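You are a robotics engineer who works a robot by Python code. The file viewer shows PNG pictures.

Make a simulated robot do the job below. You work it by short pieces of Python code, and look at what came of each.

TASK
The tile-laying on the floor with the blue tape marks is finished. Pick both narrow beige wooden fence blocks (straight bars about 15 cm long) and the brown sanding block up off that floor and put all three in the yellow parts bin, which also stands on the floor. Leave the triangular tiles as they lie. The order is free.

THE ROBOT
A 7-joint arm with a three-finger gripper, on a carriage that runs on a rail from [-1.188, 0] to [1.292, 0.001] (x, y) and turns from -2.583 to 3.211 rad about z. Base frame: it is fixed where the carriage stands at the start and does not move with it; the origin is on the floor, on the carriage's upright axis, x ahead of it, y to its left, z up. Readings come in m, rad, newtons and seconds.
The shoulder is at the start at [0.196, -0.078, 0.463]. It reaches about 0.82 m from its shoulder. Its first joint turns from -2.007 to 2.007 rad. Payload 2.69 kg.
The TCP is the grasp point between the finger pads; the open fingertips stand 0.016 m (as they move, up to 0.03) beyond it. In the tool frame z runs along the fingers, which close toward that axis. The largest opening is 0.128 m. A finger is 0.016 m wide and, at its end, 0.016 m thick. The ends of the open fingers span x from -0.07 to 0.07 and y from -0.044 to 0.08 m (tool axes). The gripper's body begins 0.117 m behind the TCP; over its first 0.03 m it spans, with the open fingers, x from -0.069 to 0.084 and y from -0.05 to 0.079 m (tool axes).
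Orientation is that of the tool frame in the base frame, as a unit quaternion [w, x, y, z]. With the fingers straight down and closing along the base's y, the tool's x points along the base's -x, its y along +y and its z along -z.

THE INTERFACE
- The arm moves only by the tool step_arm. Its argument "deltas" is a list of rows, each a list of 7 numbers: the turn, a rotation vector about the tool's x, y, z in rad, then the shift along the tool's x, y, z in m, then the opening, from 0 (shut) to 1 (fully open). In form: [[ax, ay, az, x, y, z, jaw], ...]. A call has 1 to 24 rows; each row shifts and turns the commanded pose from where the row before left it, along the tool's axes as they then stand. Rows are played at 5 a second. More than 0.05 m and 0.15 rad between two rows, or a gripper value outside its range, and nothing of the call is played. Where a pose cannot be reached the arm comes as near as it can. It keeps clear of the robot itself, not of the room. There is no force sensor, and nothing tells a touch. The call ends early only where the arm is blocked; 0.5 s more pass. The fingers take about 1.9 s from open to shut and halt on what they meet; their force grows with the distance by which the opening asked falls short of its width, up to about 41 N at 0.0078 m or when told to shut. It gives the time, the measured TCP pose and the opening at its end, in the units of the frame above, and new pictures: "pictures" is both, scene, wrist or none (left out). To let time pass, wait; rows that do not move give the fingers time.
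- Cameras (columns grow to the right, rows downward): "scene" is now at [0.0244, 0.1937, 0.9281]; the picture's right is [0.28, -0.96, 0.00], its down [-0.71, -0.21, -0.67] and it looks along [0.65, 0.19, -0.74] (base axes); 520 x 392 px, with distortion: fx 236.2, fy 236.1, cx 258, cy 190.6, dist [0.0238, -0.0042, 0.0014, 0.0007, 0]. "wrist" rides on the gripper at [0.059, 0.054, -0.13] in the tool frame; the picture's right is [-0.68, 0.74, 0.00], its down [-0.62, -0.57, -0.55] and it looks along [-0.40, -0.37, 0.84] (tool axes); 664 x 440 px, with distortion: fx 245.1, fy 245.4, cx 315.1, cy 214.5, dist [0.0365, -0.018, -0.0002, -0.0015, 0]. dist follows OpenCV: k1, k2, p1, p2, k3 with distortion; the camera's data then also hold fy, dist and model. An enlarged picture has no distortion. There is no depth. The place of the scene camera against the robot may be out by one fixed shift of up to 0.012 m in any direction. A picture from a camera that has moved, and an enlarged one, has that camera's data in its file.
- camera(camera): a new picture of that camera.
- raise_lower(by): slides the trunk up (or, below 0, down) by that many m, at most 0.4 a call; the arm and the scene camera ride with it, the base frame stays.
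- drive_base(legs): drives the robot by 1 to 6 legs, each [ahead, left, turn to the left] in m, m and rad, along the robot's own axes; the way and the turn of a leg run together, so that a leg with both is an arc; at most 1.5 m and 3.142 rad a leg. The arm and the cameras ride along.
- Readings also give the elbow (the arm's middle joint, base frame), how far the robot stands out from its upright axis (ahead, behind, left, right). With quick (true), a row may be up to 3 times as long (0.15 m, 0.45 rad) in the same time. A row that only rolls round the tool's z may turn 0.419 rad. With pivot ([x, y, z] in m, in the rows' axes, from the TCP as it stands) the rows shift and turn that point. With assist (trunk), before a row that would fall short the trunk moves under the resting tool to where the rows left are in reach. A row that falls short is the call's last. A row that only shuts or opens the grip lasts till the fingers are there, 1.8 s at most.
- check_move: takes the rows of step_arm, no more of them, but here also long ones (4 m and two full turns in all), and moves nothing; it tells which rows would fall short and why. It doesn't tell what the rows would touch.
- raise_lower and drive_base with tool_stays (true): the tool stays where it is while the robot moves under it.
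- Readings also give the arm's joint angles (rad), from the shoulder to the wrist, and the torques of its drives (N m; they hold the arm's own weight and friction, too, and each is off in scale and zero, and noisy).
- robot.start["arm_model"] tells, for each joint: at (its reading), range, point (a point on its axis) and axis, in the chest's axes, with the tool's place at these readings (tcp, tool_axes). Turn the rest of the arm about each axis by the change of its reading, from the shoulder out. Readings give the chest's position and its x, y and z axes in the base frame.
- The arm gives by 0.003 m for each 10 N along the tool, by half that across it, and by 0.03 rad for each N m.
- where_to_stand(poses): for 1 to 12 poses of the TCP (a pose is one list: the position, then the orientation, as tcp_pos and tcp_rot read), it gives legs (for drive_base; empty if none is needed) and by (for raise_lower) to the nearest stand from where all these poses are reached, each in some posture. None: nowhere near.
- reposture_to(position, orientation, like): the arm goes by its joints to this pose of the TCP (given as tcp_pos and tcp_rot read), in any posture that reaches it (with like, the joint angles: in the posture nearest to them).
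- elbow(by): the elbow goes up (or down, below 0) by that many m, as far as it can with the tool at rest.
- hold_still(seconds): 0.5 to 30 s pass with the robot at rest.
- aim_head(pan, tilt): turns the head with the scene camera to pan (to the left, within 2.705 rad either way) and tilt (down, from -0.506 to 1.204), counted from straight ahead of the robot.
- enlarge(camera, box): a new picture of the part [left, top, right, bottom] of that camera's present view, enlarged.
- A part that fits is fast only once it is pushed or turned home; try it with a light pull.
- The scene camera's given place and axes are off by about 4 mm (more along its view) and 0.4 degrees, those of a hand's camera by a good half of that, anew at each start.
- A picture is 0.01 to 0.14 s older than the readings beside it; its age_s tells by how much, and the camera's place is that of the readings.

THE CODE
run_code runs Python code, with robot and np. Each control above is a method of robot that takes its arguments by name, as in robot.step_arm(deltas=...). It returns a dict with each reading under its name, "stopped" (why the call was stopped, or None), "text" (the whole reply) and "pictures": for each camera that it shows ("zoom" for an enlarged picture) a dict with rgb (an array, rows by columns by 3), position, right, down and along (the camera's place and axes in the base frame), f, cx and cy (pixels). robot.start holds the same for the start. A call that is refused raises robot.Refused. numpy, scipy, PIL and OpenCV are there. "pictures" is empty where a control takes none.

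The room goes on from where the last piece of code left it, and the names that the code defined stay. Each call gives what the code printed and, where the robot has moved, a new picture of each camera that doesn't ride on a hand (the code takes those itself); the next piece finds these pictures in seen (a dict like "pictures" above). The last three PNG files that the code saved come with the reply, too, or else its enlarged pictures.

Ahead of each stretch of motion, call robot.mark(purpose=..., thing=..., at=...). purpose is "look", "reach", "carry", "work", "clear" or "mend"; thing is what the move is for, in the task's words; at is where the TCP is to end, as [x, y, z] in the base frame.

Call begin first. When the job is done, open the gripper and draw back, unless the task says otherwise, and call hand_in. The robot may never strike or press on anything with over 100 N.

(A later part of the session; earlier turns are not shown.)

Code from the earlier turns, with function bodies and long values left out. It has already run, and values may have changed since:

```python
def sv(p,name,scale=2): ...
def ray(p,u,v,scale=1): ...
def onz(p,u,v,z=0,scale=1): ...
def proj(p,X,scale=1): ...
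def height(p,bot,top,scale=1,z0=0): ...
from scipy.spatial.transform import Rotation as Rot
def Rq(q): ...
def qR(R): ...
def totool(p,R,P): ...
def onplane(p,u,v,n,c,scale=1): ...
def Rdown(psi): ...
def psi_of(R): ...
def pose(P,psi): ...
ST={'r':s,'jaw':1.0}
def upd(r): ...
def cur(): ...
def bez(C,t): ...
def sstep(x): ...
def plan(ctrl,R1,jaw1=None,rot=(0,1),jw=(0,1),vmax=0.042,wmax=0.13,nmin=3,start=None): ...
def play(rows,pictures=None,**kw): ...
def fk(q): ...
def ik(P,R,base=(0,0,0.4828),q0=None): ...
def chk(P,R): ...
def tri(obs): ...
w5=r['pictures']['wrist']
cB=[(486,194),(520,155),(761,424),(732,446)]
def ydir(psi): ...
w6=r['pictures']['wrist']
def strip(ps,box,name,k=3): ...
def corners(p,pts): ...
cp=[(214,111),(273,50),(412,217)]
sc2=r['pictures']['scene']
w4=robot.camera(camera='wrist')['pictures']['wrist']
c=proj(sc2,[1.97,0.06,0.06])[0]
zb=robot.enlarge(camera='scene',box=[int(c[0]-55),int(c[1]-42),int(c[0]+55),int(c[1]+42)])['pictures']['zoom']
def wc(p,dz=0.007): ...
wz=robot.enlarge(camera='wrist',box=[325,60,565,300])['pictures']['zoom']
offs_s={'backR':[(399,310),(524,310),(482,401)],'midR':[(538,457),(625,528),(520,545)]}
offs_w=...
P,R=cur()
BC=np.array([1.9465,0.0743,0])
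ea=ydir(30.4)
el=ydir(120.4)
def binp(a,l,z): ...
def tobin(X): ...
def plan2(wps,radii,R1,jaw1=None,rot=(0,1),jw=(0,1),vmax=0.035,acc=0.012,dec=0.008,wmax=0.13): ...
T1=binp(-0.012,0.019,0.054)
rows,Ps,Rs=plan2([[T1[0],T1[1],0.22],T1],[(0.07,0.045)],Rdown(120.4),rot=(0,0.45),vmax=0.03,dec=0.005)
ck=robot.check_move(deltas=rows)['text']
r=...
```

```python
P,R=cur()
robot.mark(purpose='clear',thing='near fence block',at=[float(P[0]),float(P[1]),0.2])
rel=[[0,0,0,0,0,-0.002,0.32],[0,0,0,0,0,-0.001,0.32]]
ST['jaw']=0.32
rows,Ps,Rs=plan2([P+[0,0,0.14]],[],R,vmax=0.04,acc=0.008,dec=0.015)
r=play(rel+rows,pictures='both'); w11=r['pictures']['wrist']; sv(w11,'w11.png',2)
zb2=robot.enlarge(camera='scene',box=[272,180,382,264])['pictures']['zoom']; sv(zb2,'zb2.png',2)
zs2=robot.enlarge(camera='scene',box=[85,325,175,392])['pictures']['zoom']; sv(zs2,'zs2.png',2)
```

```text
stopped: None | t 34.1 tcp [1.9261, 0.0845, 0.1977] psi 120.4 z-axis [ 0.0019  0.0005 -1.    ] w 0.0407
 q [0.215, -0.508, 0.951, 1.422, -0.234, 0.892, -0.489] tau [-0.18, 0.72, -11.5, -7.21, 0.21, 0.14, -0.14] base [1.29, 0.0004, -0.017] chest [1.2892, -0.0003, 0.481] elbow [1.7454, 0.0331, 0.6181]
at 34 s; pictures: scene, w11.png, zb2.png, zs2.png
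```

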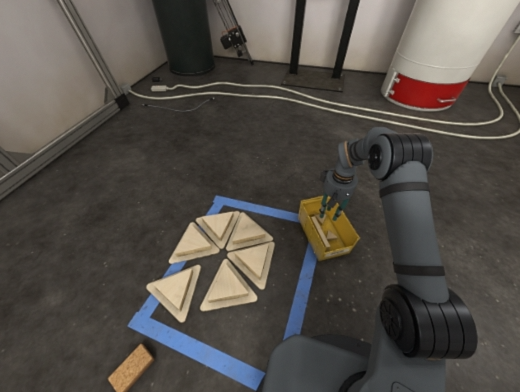

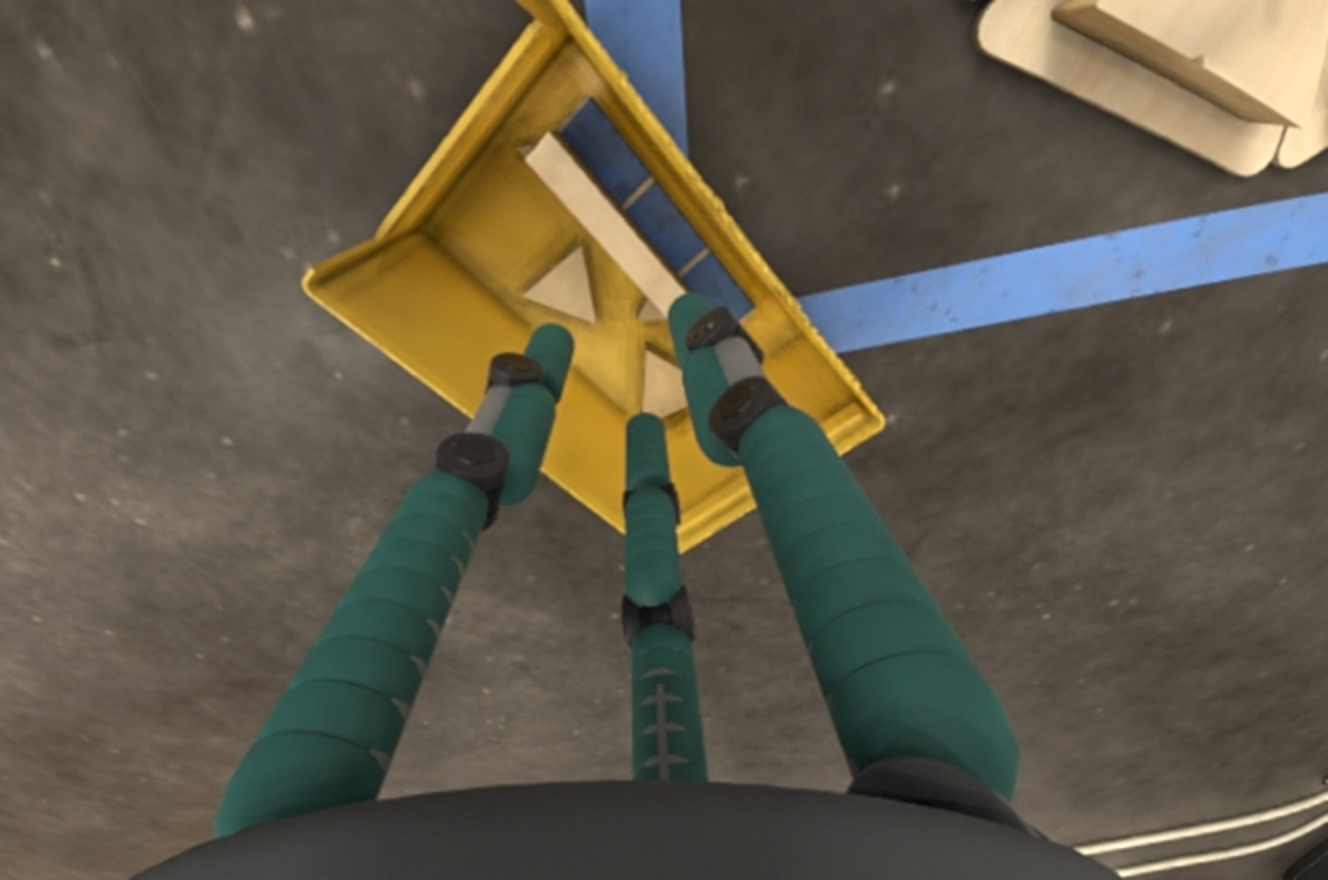

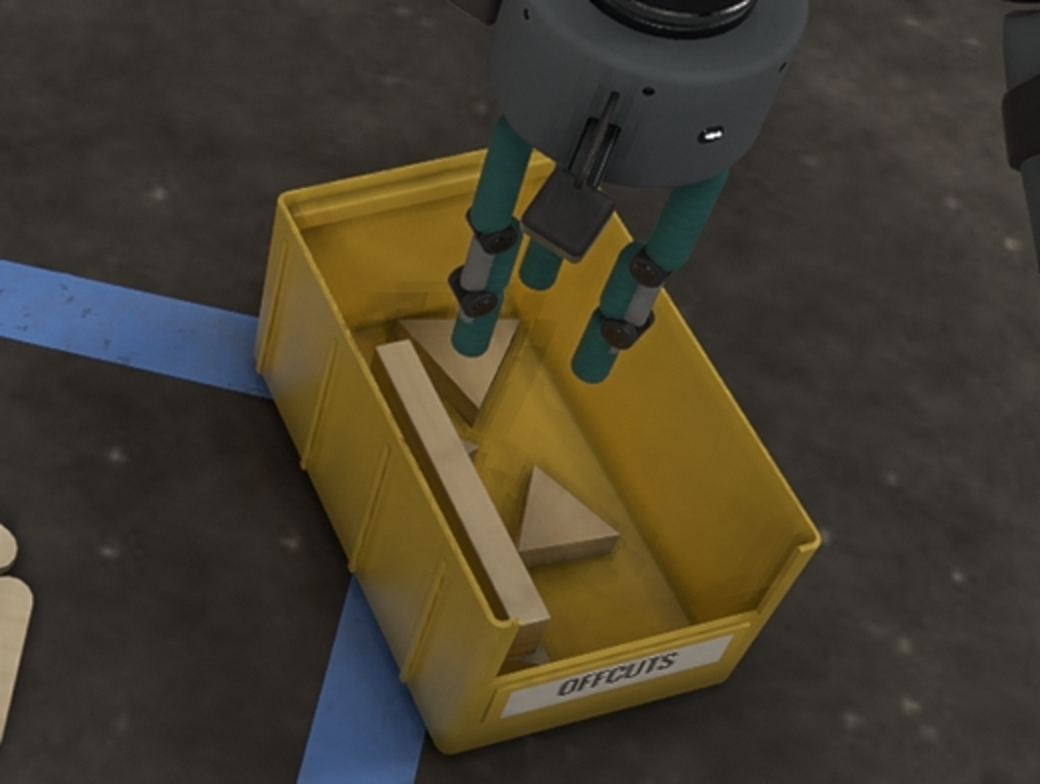

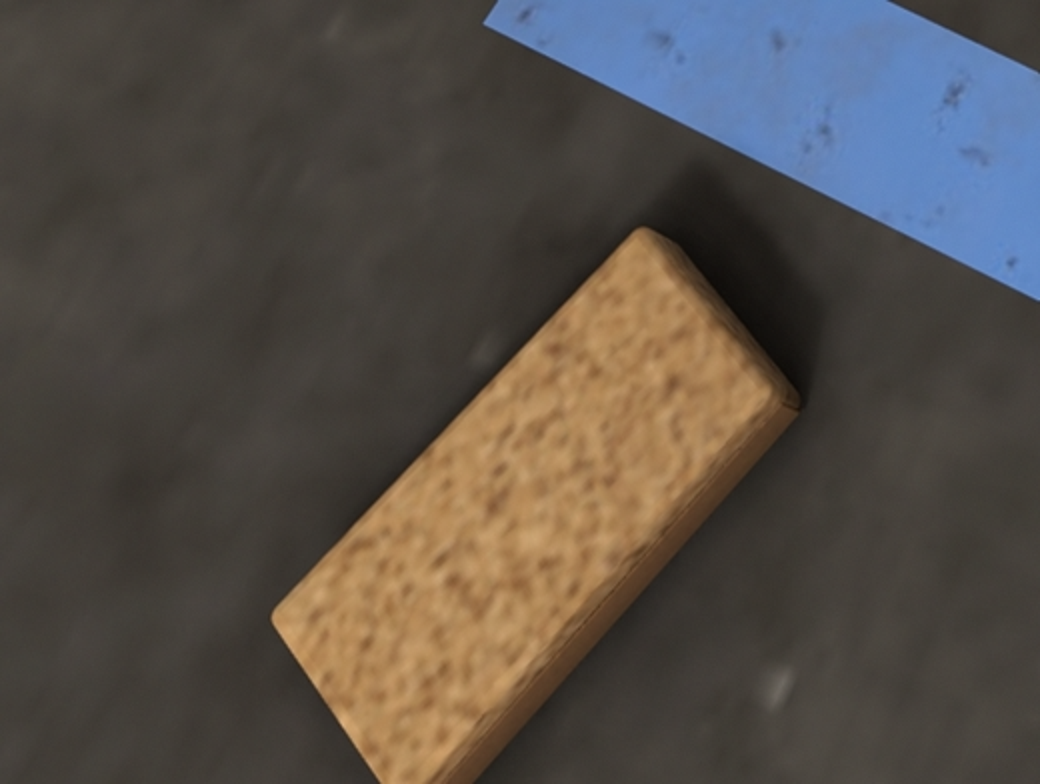

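```python
GA=np.array([0.738,0.3976,0.0355])
robot.mark(purpose='reach',thing='second fence block',at=list(map(float,GA)))
H=np.array([GA[0]+0.89,GA[1]-0.003,0.125])
rows,Ps,Rs=plan2([[1.76,0.27,0.2],H],[0.1],Rdown(10.5),0.58,vmax=0.042,wmax=0.145)
print(len(rows)); ck=robot.check_move(deltas=rows)['text']; print(ck)
if ck.startswith('every'):
    r=play(rows)
    if not r['stopped']:
        r=upd(robot.drive_base(legs=[[-0.89,0,0]]))
        w12=robot.camera(camera='wrist')['pictures']['wrist']; sv(w12,'w12.png',2)
```

```text
19
every row is in reach
stopped: None | t 38.5 tcp [1.629, 0.3934, 0.1246] psi 10.5 z-axis [-0.0041 -0.0018 -1.    ] w 0.0743
 q [-0.281, -0.958, 1.005, 1.772, -0.098, 0.428, 2.491] tau [0.15, 0.39, -11.02, -4.0, 0.25, -0.02, -0.07] base [1.29, 0.0004, -0.017] chest [1.2893, 0.0006, 0.4846] elbow [1.5876, 0.2871, 0.6106]
stopped: None | t 43.3 tcp [0.7277, 0.3901, 0.1238] psi 9.8 z-axis [-0.0054 -0.0033 -1.    ] w 0.0739
 q [-0.279, -0.958, 1.004, 1.773, -0.099, 0.426, 2.492] tau [0.21, 0.76, -10.75, -4.57, 0.23, 0.2, -0.09] base [0.3853, 0.0029, -0.035] chest [0.3828, 0.0, 0.4847] elbow [0.6855, 0.2825, 0.6105]
at 43 s; pictures: scene, w12.png
```

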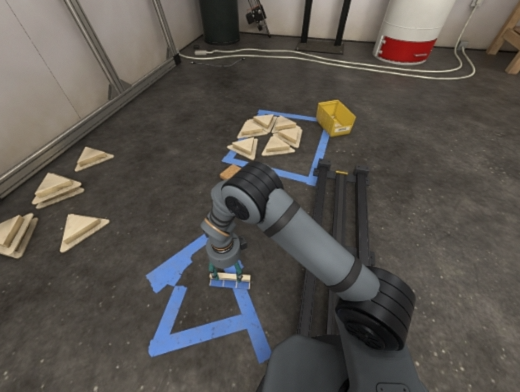

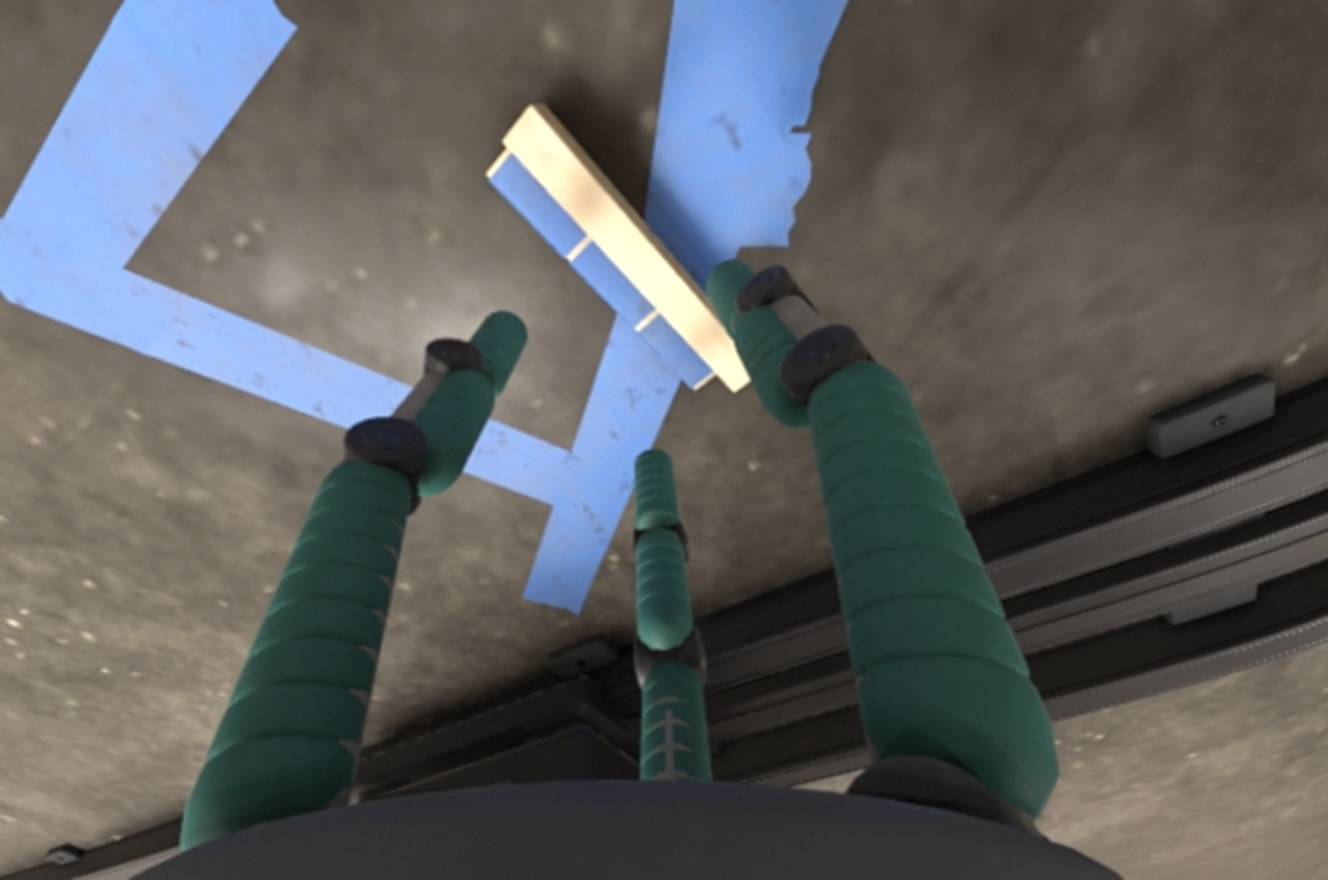

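```python
wz=robot.enlarge(camera='wrist',box=[225,35,405,215])['pictures']['zoom']; sv(wz,'wz.png',2)
cA=[(502,140),(531,105),(736,392)]
c=np.array([onz(wc(w12),*uv,0.033,2) for uv in cA]); print(c)
d=c[0]-c[2]; print(np.linalg.norm(d),np.degrees(np.arctan2(d[1],d[0])),np.linalg.norm(c[1]-c[0]),(c[1]+c[2])/2)
print(np.array([onz(wc(w12),*uv,0.0035,2) for uv in [(485,175),(696,390)]]))
# same method on the first bar before its good grasp
c=np.array([onz(wc(w5),*uv,0.033,2) for uv in cB]); print(c.mean(0), Rdown(112.6).inv().apply(c.mean(0)-[0.6765,0.2013,0.0356]))
c=np.array([onz(wc(w6),*uv,0.033,1) for uv in [(213.2,111.2),(234.5,86)]]); print(Rdown(112.6).inv().apply(c-[0.6765,0.2013,0.0356]))
```

```text
[[0.7219 0.4714 0.033 ]
 [0.7391 0.4741 0.033 ]
 [0.7505 0.3171 0.033 ]]
0.15690118456817922 100.50667628775447 0.01735371281638522 [0.7448 0.3956 0.033 ]
[[0.6994 0.4672 0.0035]
 [0.7281 0.3136 0.0035]]
[0.6763 0.2069 0.033 ] [-0.0019  0.0052  0.0026]
[[ 0.0767 -0.0041  0.0026]
 [ 0.0764  0.0139  0.0026]]
at 43 s; pictures: wz.png
```

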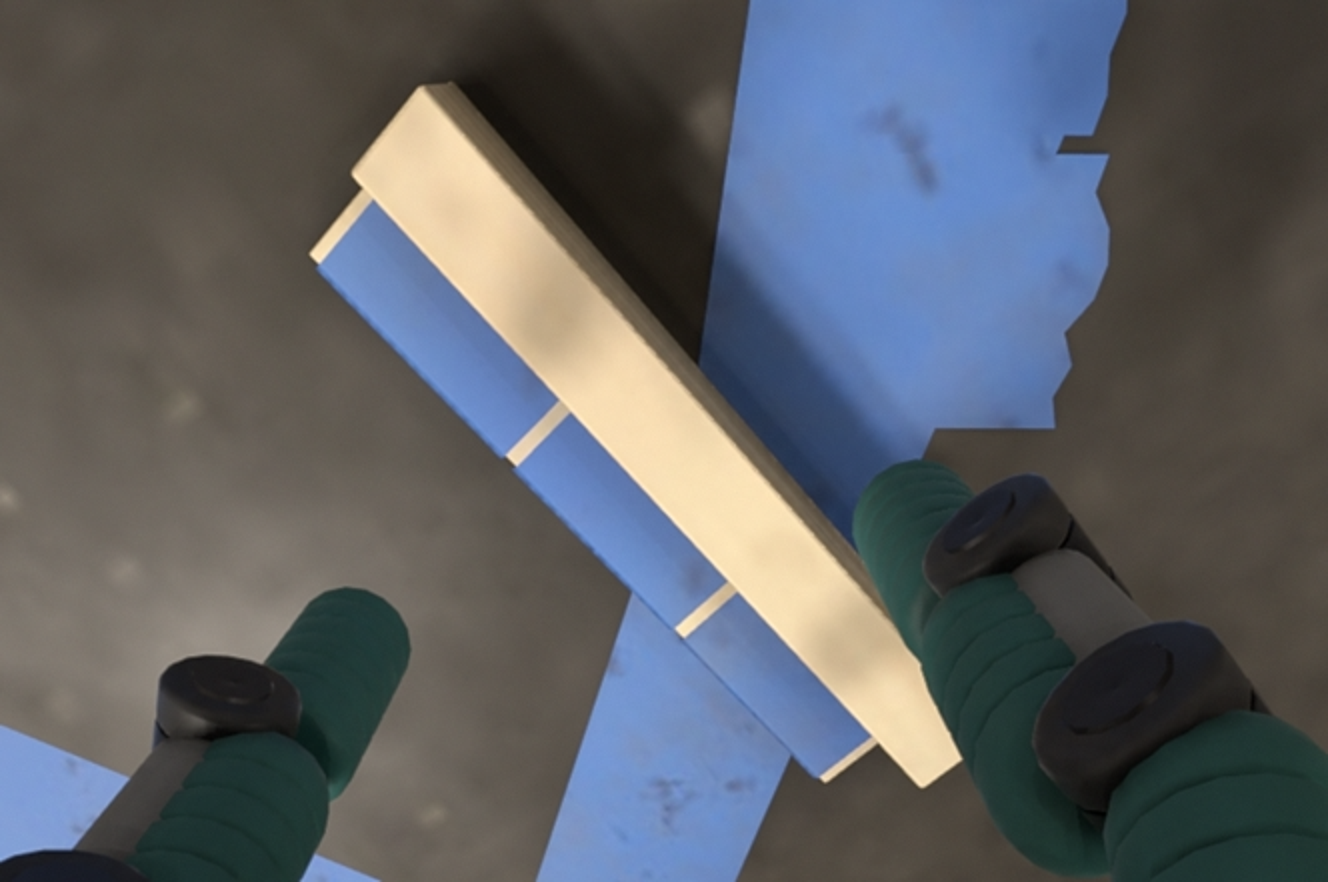

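```python
GA=np.array([0.7448,0.3956,0.0355])-0.005*ydir(10.5)
robot.mark(purpose='reach',thing='second fence block',at=list(map(float,GA)))
rows,Ps,Rs=plan([GA+[0,0,0.07],GA+[0,0,0.04],GA],Rdown(10.5),0.5,vmax=0.024)
rows.append([0,0,0,0,0,0,0.2])
r=play(rows,pictures='wrist'); w13=r['pictures']['wrist']; sv(w13,'w13.png',2)
```

```text
stopped: None | t 46.2 tcp [0.7398, 0.3936, 0.0363] psi 10.8 z-axis [-0.0015  0.0013 -1.    ] w 0.0294
 q [-0.312, -0.892, 1.285, 1.595, -0.065, 0.304, 2.47] tau [0.24, 0.64, -11.39, -3.5, 0.21, 0.01, -0.09] base [0.385, 0.0029, -0.035] chest [0.3825, 0.0, 0.4847] elbow [0.7042, 0.3052, 0.532]
at 46 s; pictures: scene, w13.png
```

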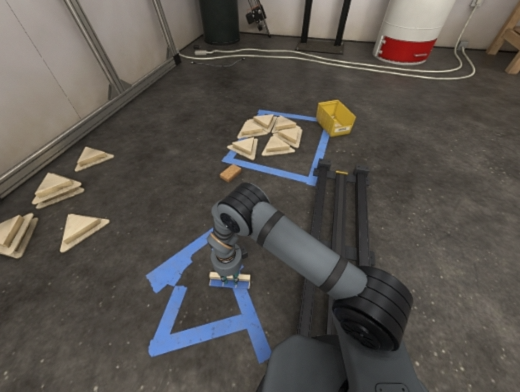

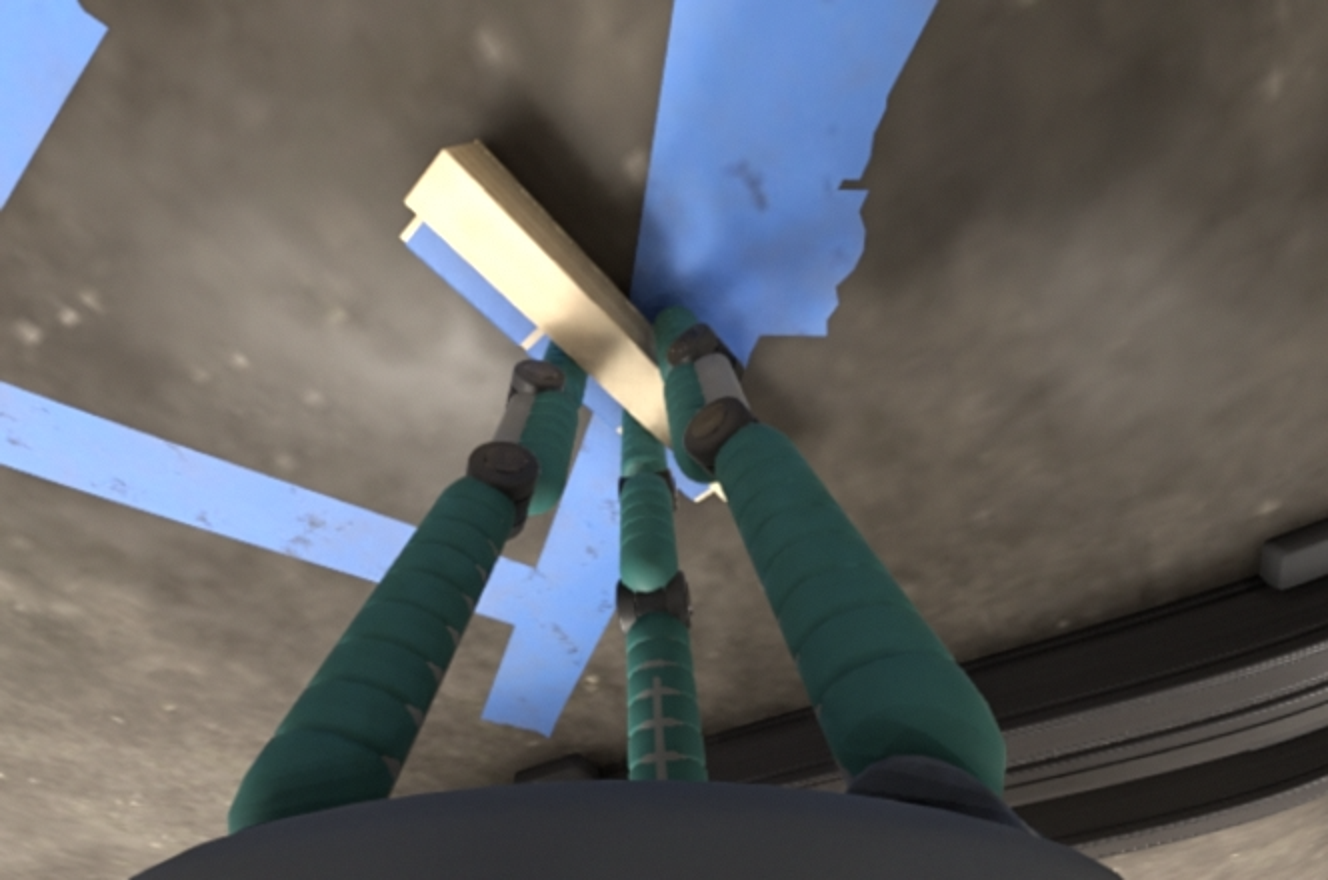

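```python
T2=binp(0.016,-0.027,0.058)
robot.mark(purpose='carry',thing='second fence block to the yellow parts bin',at=list(map(float,T2)))
cpA=[(202,101),(238,70),(200,119)]
print(corners(w13,cpA).ravel())
P,R=cur()
rows,Ps,Rs=plan([P+[0,0,0.14],[0.82,0.29,0.215],[1.025,0.03,0.21]],Rdown(118.4),rot=(0.13,1),vmax=0.034,wmax=0.13)
print(len(rows)); ck=robot.check_move(deltas=rows)['text']; print(ck)
if ck.startswith('every'):
    r=play(rows,pictures='wrist'); w14=r['pictures']['wrist']
    dd=corners(w14,cpA)-corners(w13,cpA); print(dd.ravel())
    strip([w13,w14],(180,30,420,280),'cmp.png',2)
    if not r['stopped'] and abs(r['gripper_width']-0.0294)<0.001 and np.abs(dd[0]).max()<2:
        r=upd(robot.drive_base(legs=[[0.895,0,0.035]]))
        w15=robot.camera(camera='wrist')['pictures']['wrist']; sv(w15,'w15.png',2)
        print(tobin(r['tcp_pos']))
```

```text
[201.3245 100.6357 238.7336  68.8828 199.1239 118.219 ]
22
every row is in reach
stopped: None | t 51.0 tcp [1.0233, 0.0292, 0.2101] psi 118.3 z-axis [ 0.0111  0.0049 -0.9999] w 0.0294
 q [0.312, -0.529, 0.915, 1.454, -0.23, 0.888, -0.541] tau [-0.05, 0.16, -11.89, -6.82, 0.1, 0.06, -0.05] base [0.385, 0.0029, -0.035] chest [0.3825, 0.0, 0.4847] elbow [0.8355, -0.0081, 0.633]
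[ 0.0202 -0.5503  0.5698  0.3115  0.2945  0.0471]
stopped: None | t 55.7 tcp [1.909, 0.0462, 0.2091] psi 119.5 z-axis [ 0.  0. -1.] w 0.0294
 q [0.305, -0.52, 0.92, 1.44, -0.237, 0.909, -0.546] tau [0.7, 0.27, -12.11, -6.71, 0.2, 0.04, 0.0] base [1.2681, 0.0013, -0.002] chest [1.2685, -0.0002, 0.4847] elbow [1.7241, 0.0055, 0.6323]
[[-0.0466 -0.0053  0.2091]]
at 56 s; pictures: scene, cmp.png, w15.png
```

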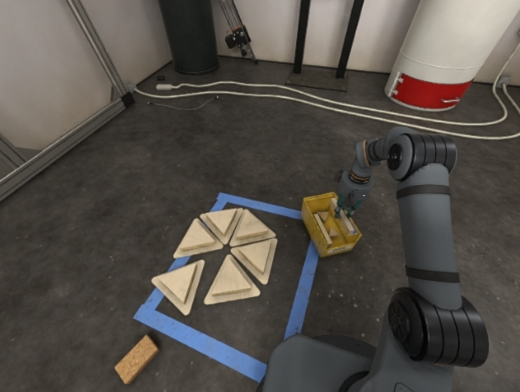

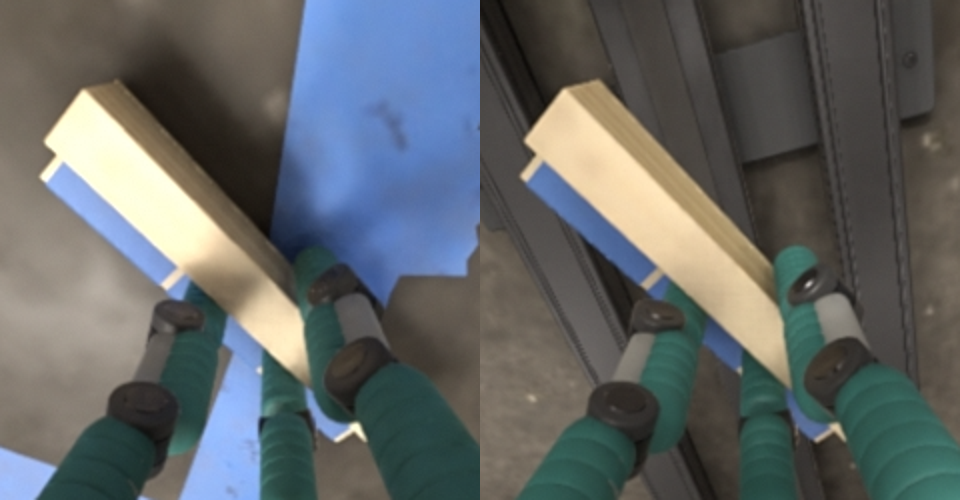

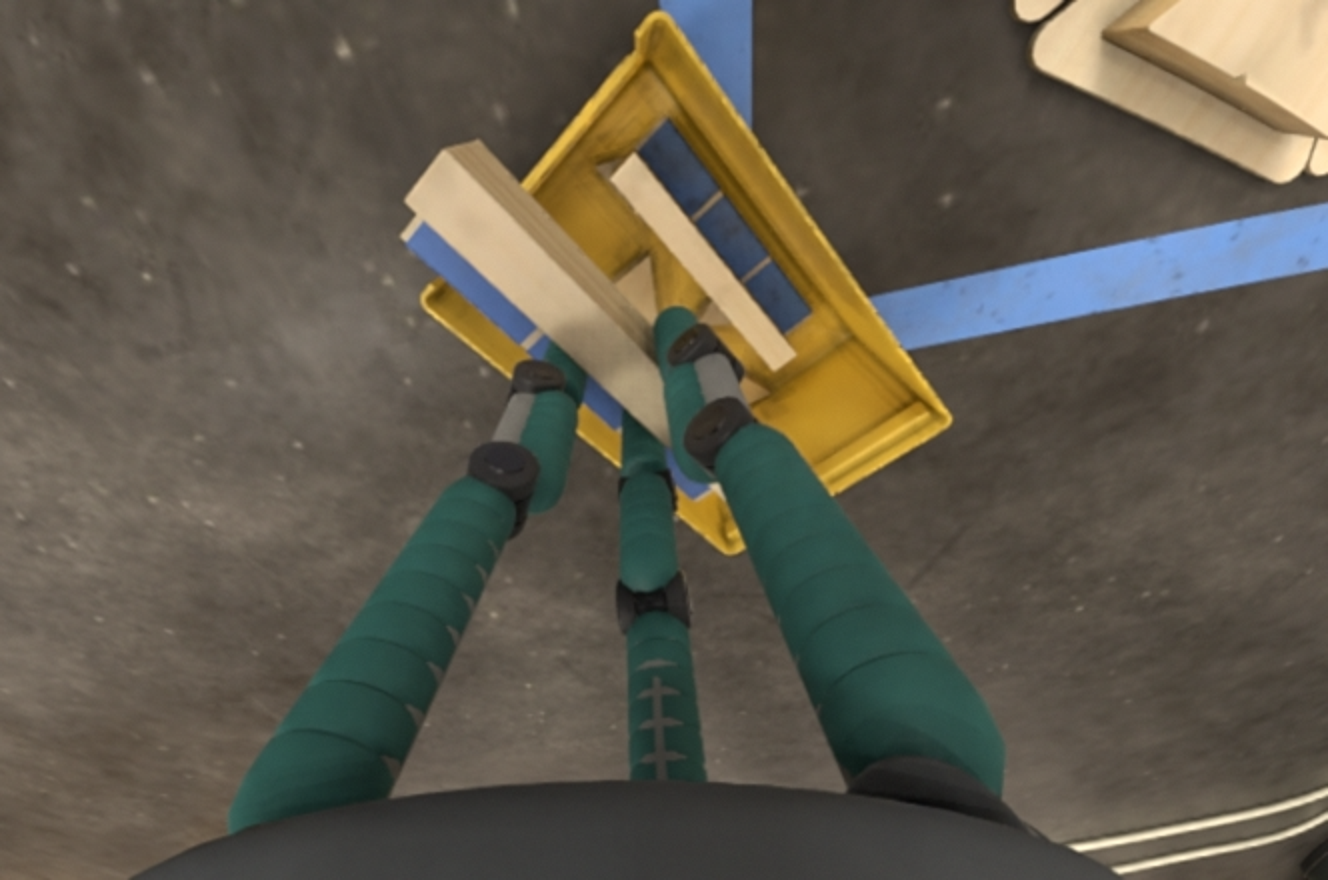

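```python
P,R=cur()
print('rim',tobin([onz(wc(w15),*uv,0.127,2) for uv in [(660,9),(953,422),(733,556),(418,296)]]))
print('rim w11',tobin([onz(wc(w11),*uv,0.127,2) for uv in [(887,422),(301,280)]]))
print('bar1',tobin([onz(wc(w15),*uv,0.055,2) for uv in [(610,179),(634,153),(796,354),(774,371)]]))
print('tri',[ (tobin(tri([(wc(w15),a,2),(wc(w11),bb,2)])[0])) for a,bb in [((610,179),(525,160)),((634,153),(549,132)),((953,422),(887,422)),((418,296),(301,280))]])
print('held',np.array([R.inv().apply(onz(wc(w15),*uv,P[2]-0.0033,2)-P) for uv in [(403,201),(442,151)]]),np.array([R.inv().apply(onz(wc(w15),*uv,P[2]-0.033,2)-P) for uv in [(399,237),(697,502)]]))
print('offcut midR w11',tobin([onz(wc(w11),*uv,0.021,2) for uv in [(581,248),(596,322),(523,296)]]))
print('offcut backR w11',tobin([onz(wc(w11),*uv,0.021,2) for uv in [(646,351),(643,412)]]))
T2=binp(0.014,-0.027,0.057)
rows,Ps,Rs=plan2([[T2[0],T2[1],0.205],T2],[(0.055,0.035)],Rdown(120.4),rot=(0,0.4),vmax=0.028,dec=0.005)
print(len(rows),tobin(Ps)); print(robot.check_move(deltas=rows)['text'])
print(ik(T2,Rdown(120.4),(1.2685,0,0.4847),ST['r']['joint angles']))
```

```text
rim [[-0.1179  0.0744  0.127 ]
 [ 0.1137  0.0767  0.127 ]
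 [ 0.1165 -0.0695  0.127 ]
 [-0.1189 -0.0712  0.127 ]]
rim w11 [[ 0.1142  0.0757  0.127 ]
 [-0.118  -0.0721  0.127 ]]
bar1 [[-0.089   0.0183  0.055 ]
 [-0.089   0.0358  0.055 ]
 [ 0.0654  0.035   0.055 ]
 [ 0.0659  0.0178  0.055 ]]
tri [array([[-0.0888,  0.0182,  0.06  ]]), array([[-0.0887,  0.0353,  0.0587]]), array([[0.1091, 0.0758, 0.1321]]), array([[-0.1186, -0.0723,  0.1258]])]
held [[ 0.0843 -0.0056  0.0033]
 [ 0.0842  0.0115  0.0033]] [[ 0.0842 -0.0282  0.033 ]
 [-0.0739 -0.0275  0.033 ]]
offcut midR w11 [[-0.0371 -0.0008  0.021 ]
 [ 0.0027 -0.0276  0.021 ]
 [-0.0417 -0.05    0.021 ]]
offcut backR w11 [[ 0.041  -0.0169  0.021 ]
 [ 0.0765 -0.0515  0.021 ]]
11 [[-0.0466 -0.0053  0.2091]
 [-0.0406 -0.0074  0.2087]
 [-0.0236 -0.0135  0.2068]
 [ 0.0004 -0.0221  0.1976]
 [ 0.0137 -0.0269  0.1748]
 [ 0.014  -0.027   0.147 ]
 [ 0.014  -0.027   0.1201]
 [ 0.014  -0.027   0.0976]
 [ 0.014  -0.027   0.0801]
 [ 0.014  -0.027   0.0675]
 [ 0.014  -0.027   0.0598]
 [ 0.014  -0.027   0.057 ]]
every row is in reach
(array([ 0.0715, -0.2127,  1.5531,  0.6904, -0.282 ,  1.0503, -0.6714]), np.float64(5.382578329844419e-06))
at 56 s; pictures: scene
```

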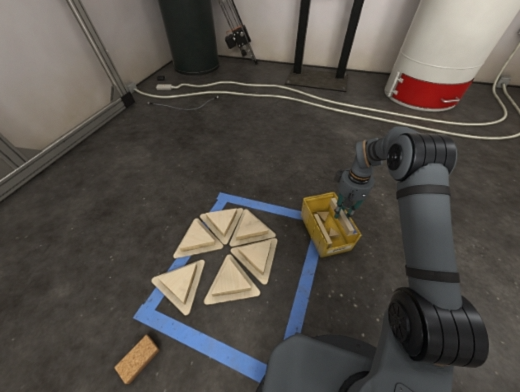

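```python
T2=binp(0.011,-0.027,0.0565)
robot.mark(purpose='carry',thing='second fence block to the yellow parts bin',at=list(map(float,T2)))
rows,Ps,Rs=plan2([[T2[0],T2[1],0.205],T2],[(0.055,0.035)],Rdown(120.4),rot=(0,0.4),vmax=0.028,dec=0.005)
r=play(rows,pictures='wrist'); w16=r['pictures']['wrist']; sv(w16,'w16.png',2)
print(tobin(r['tcp_pos']),(corners(w16,cpA)-corners(w15,cpA)).ravel())
```

```text
stopped: None | t 58.2 tcp [1.9701, 0.0566, 0.058] psi 120.5 z-axis [-0.0005  0.0019 -1.    ] w 0.0294
 q [0.091, -0.239, 1.527, 0.75, -0.265, 1.009, -0.661] tau [-0.09, 0.39, -13.04, -6.12, 0.14, 0.09, 0.05] base [1.2684, 0.0013, -0.002] chest [1.2688, -0.0002, 0.4847] elbow [1.7732, 0.0286, 0.4622]
[[ 0.0114 -0.0272  0.058 ]] [-0.1409  0.5609 -0.9049  1.164   2.2866  2.5129]
at 58 s; pictures: scene, w16.png
```

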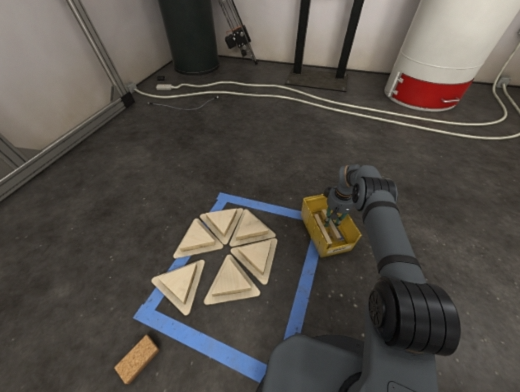

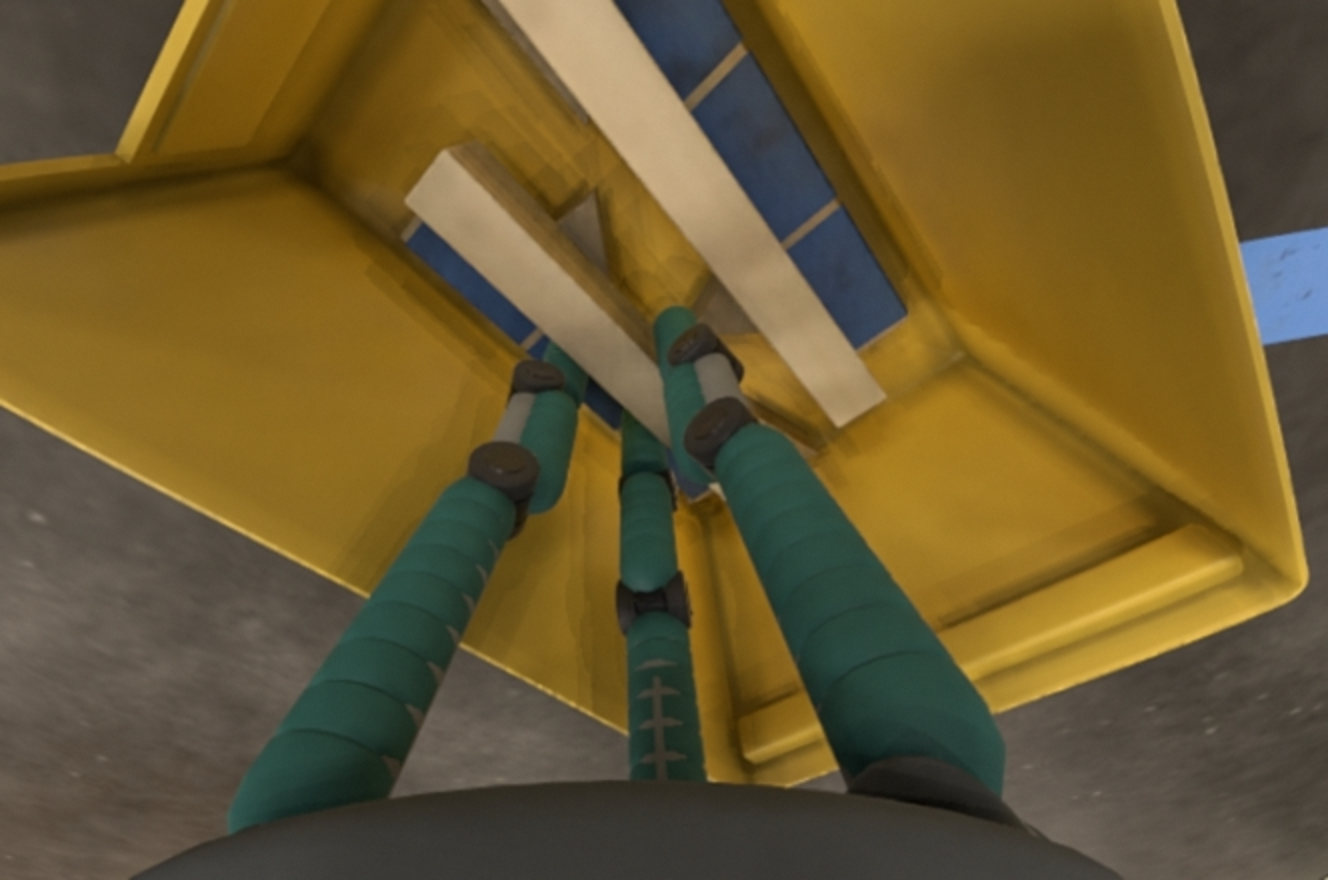

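```python
wz=robot.enlarge(camera='wrist',box=[190,55,370,175])['pictures']['zoom']; sv(wz,'wz.png',2)
print('midR corner',tobin(tri([(wc(w16),(594,194),2),(wc(w11),(581,248),2),(wc(w15),(649,258),2)])[0]))
print('midL corner',tobin(tri([(wc(w16),(722,335),2),(wc(w11),(637,320),2),(wc(w15),(705,321),2)])[0]))
print('bar1 rear',tobin(tri([(wc(w16),(886,397),2),(wc(w15),(796,354),2)])[0]),tobin(tri([(wc(w16),(839,428),2),(wc(w15),(774,371),2)])[0]))
print('flange1 rear',tobin(tri([(wc(w16),(910,316),2),(wc(w15),(812,313),2),(wc(w11),(756,310),2)])[0]))
print(ik(np.array(ST['r']['tcp_pos']),Rdown(120.4),(1.2685,0,0.4847),ST['r']['joint angles']))
```

```text
midR corner [[-0.0374  0.0008  0.0233]]
midL corner [[-0.0012  0.0108  0.0881]]
bar1 rear [[0.059  0.0344 0.0672]] [[0.0566 0.0185 0.0713]]
flange1 rear [[0.0625 0.0568 0.0328]]
(array([ 0.084 , -0.2267,  1.5357,  0.7276, -0.2747,  1.0266, -0.6626]), np.float64(1.725805779480492e-07))
at 58 s; pictures: wz.png
```

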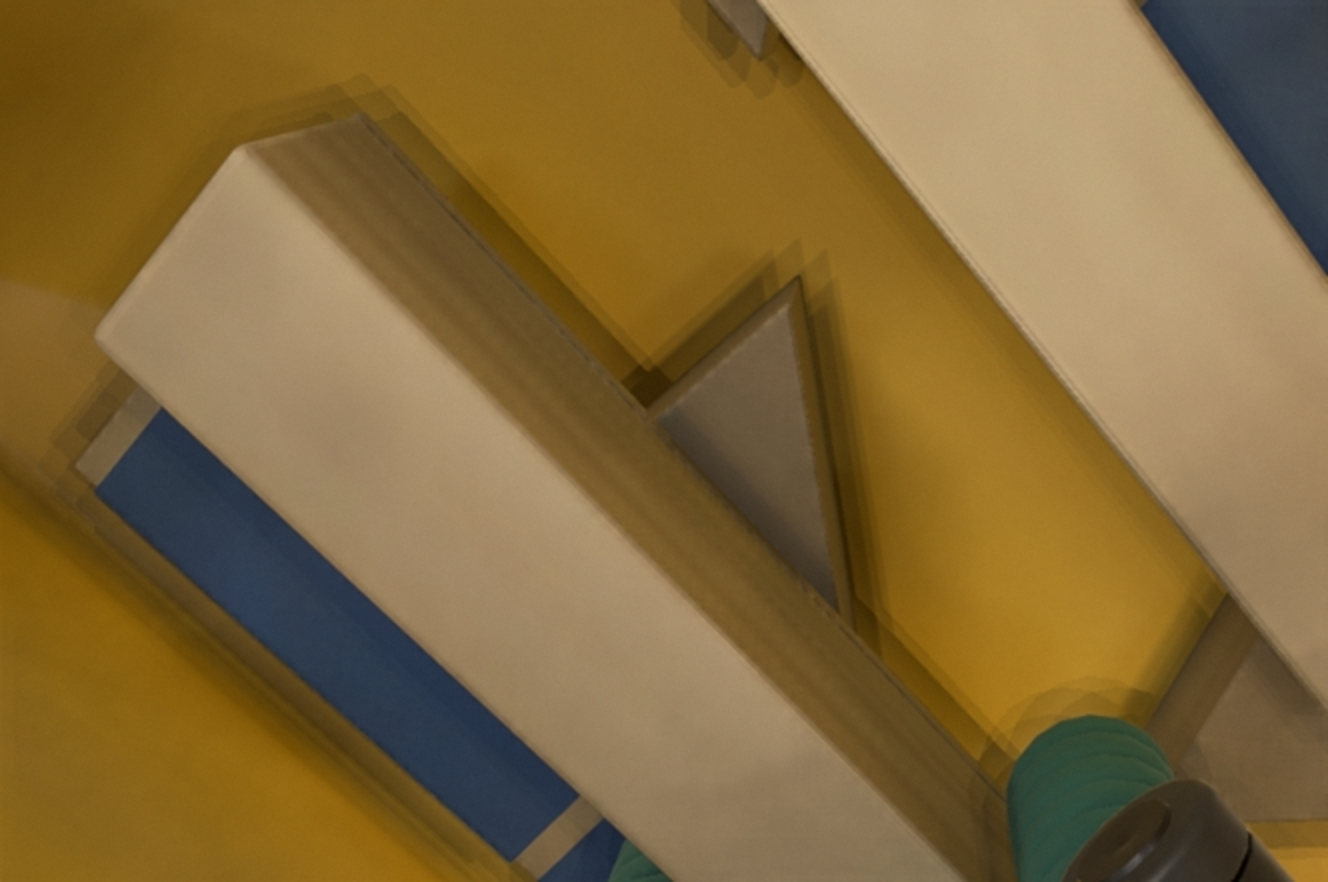

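```python
P,R=cur()
robot.mark(purpose='clear',thing='second fence block',at=[float(P[0]),float(P[1]),0.19])
rel=[[0,0,0,0,0,0,0.32],[0,0,0,0,0,-0.001,0.32]]
ST['jaw']=0.32
rows,Ps,Rs=plan2([P+[0,0,0.132]],[],R,vmax=0.04,acc=0.008,dec=0.015)
r=play(rel+rows,pictures='both'); w17=r['pictures']['wrist']; sv(w17,'w17.png',2)
zb3=robot.enlarge(camera='scene',box=[275,178,385,262])['pictures']['zoom']; sv(zb3,'zb3.png',2)
zs3=robot.enlarge(camera='scene',box=[92,325,182,392])['pictures']['zoom']; sv(zs3,'zs3.png',2)
```

```text
stopped: None | t 61.4 tcp [1.9714, 0.0553, 0.1908] psi 120.5 z-axis [ 0.  0. -1.] w 0.0411
 q [0.143, -0.304, 1.152, 1.0, -0.312, 1.161, -0.698] tau [0.24, 0.32, -12.97, -7.3, 0.24, 0.1, -0.02] base [1.2684, 0.0013, -0.002] chest [1.2688, -0.0002, 0.4847] elbow [1.7555, 0.0211, 0.5703]
at 61 s; pictures: scene, w17.png, zb3.png, zs3.png
```

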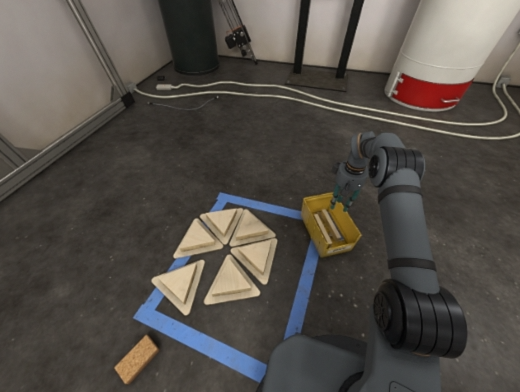

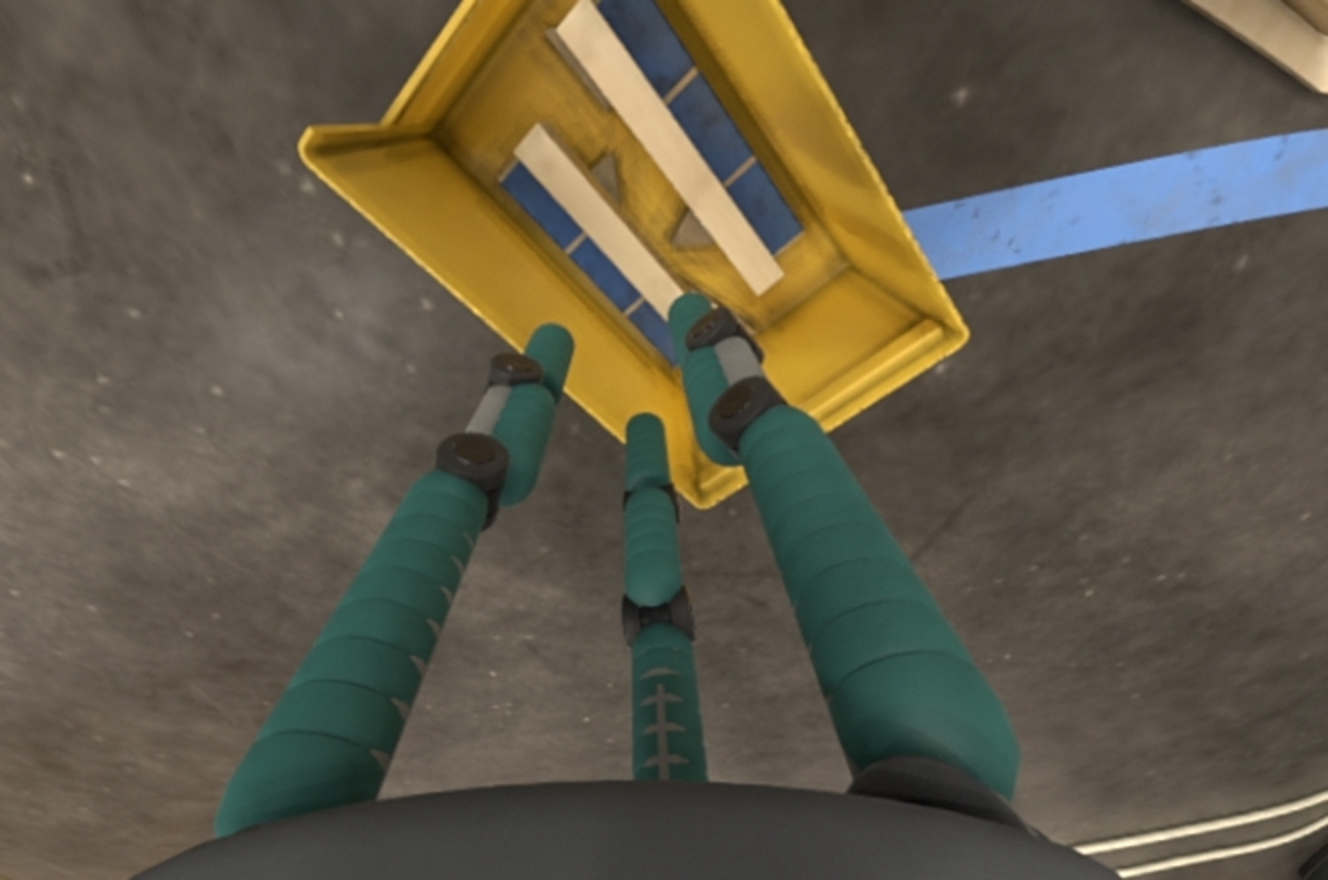

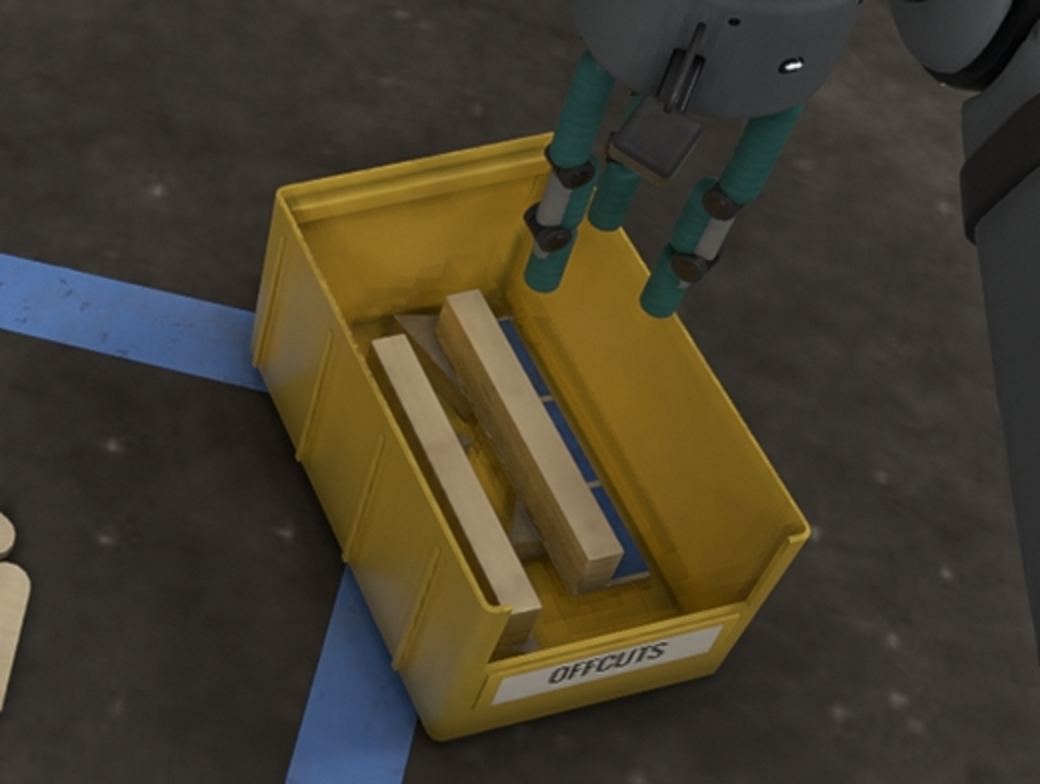

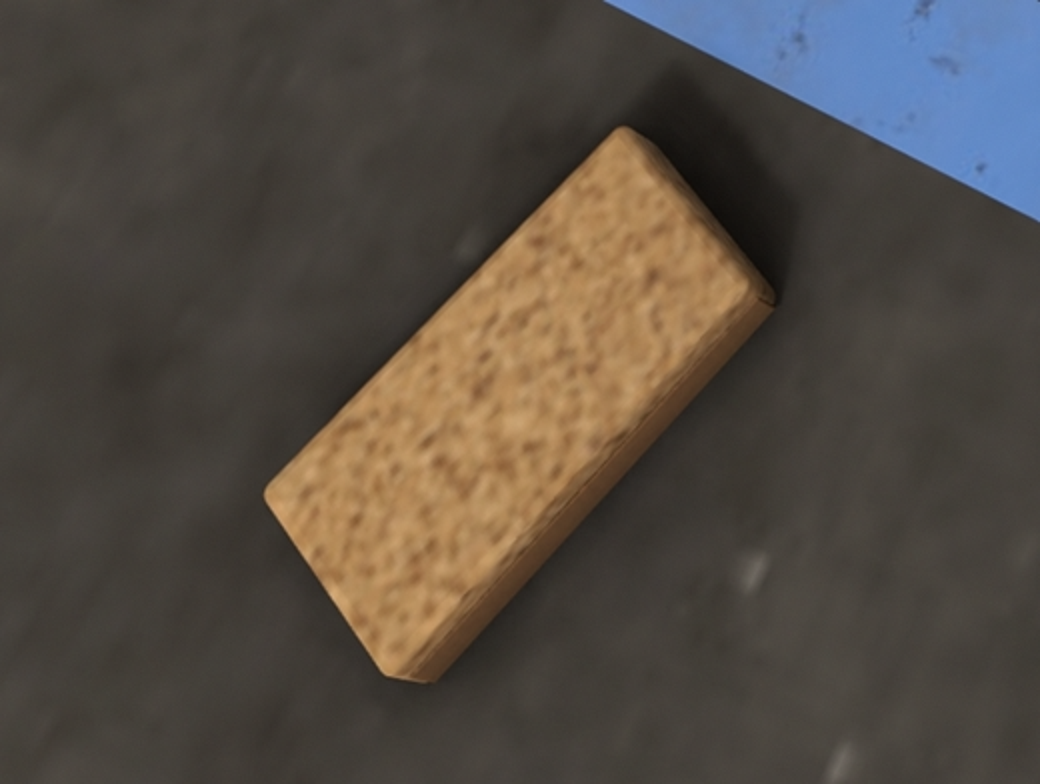

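```python
c=np.array([onz(zs3,*uv,0.025,2) for uv in [(624,122),(261,495),(387,679),(750,283)]]); print(c,c.mean(0))
d=c[0]+c[3]-c[1]-c[2]; print(np.linalg.norm(d)/2,np.degrees(np.arctan2(d[1],d[0])),np.linalg.norm(c[0]+c[1]-c[2]-c[3])/2)
print(height(zs3,(433,684),(387,679),2),height(zs3,(777,303),(750,283),2))
print('bars',tobin([onz(wc(w17),*uv,0.055,2) for uv in [(513,153),(539,123),(554,30),(784,276),(758,296)]]))
print('bars scene',tobin([onz(zb3,*uv,0.055,2)+[-0.003,0.006,0] for uv in [(446,297),(479,289),(623,552),(589,560),(372,341),(405,335),(541,607)]]))
SB=c.mean(0)+[-0.003,0.006,0]
for psi in (67.5,247.5):
    G=SB*[1,1,0]-0.0128*ydir(psi)
    H=G+[0,0,0.11]
    rows,Ps,Rs=plan([[1.82,0.40,0.21],[1.45,0.56,0.2],H],Rdown(psi),0.9,vmax=0.048,wmax=0.145)
    print(psi,len(rows),robot.check_move(deltas=rows[:24])['text'])
    print(ik(G+[0,0,0.03],Rdown(psi),(1.2685,0,0.4847),[-1.1,-0.5,1.3,1.2,-0.2,0.7,0.5]))
    rows2=rows[:0]
    print(chk(G+[0,0,0.03],Rdown(psi)))
```

```text
[[1.3668 0.5994 0.025 ]
 [1.2647 0.6414 0.025 ]
 [1.2414 0.5851 0.025 ]
 [1.3427 0.5434 0.025 ]] [1.3039 0.5923 0.025 ]
0.10996009463739383 -22.37841914466305 0.060928409245369755
(array([1.2424, 0.5837, 0.    ]), array([1.2416, 0.5836, 0.0285])) (array([1.3419, 0.5431, 0.    ]), array([1.3426, 0.543 , 0.026 ]))
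bars [[-0.0716 -0.0313  0.055 ]
 [-0.0713 -0.0128  0.055 ]
 [-0.0894  0.0174  0.055 ]
 [ 0.0675  0.0341  0.055 ]
 [ 0.0671  0.0172  0.055 ]]
bars scene [[ 0.0832 -0.0139  0.055 ]
 [ 0.0838 -0.0321  0.055 ]
 [-0.0717 -0.0305  0.055 ]
 [-0.0718 -0.0136  0.055 ]
 [ 0.0669  0.0328  0.055 ]
 [ 0.0663  0.0156  0.055 ]
 [-0.0885  0.0182  0.055 ]]
67.5 26 every row is in reach
(array([-1.3173, -0.4174,  1.4278,  1.1677, -0.1623,  0.6335,  1.9648]), np.float64(9.939365648142922e-07))
every row is in reach
247.5 26 every row is in reach
(array([-1.2463, -0.4809,  1.5208,  0.9119, -0.2154,  0.8249, -1.2371]), np.float64(2.62263568337017e-06))
every row is in reach
at 61 s; pictures: scene
```

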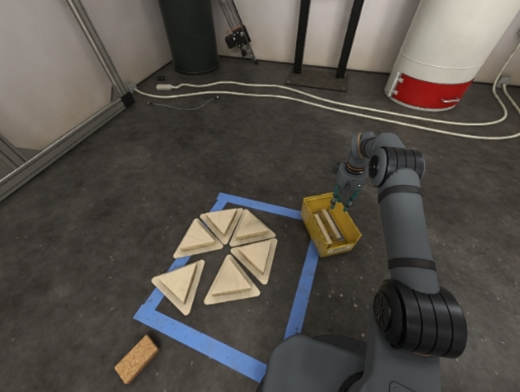

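```python
G=SB*[1,1,0]-0.0128*ydir(67.6)+[0,0,0.03]
robot.mark(purpose='reach',thing='brown sanding block',at=list(map(float,G)))
H=G+[0,0,0.075]
rows,Ps,Rs=plan2([[1.50,0.45,0.195],H],[0.2],Rdown(67.6),0.92,jw=(0.1,0.9),vmax=0.047,acc=0.014,dec=0.011)
print(len(rows)); ck=robot.check_move(deltas=rows)['text']; print(ck)
if ck.startswith('every'):
    r=play(rows,pictures='wrist'); w18=r['pictures']['wrist']; sv(w18,'w18.png',2)
```

```text
23
every row is in reach
stopped: None | t 66.5 tcp [1.2921, 0.5856, 0.1063] psi 67.7 z-axis [-0.0004 -0.002  -1.    ] w 0.1179
 q [-1.018, -0.82, 1.285, 1.11, -0.23, 0.873, 1.993] tau [0.04, -0.14, -13.08, -6.35, 0.25, -0.01, 0.06] base [1.2684, 0.0013, -0.002] chest [1.2688, -0.0002, 0.4852] elbow [1.3384, 0.4084, 0.5316]
at 66 s; pictures: scene, w18.png
```

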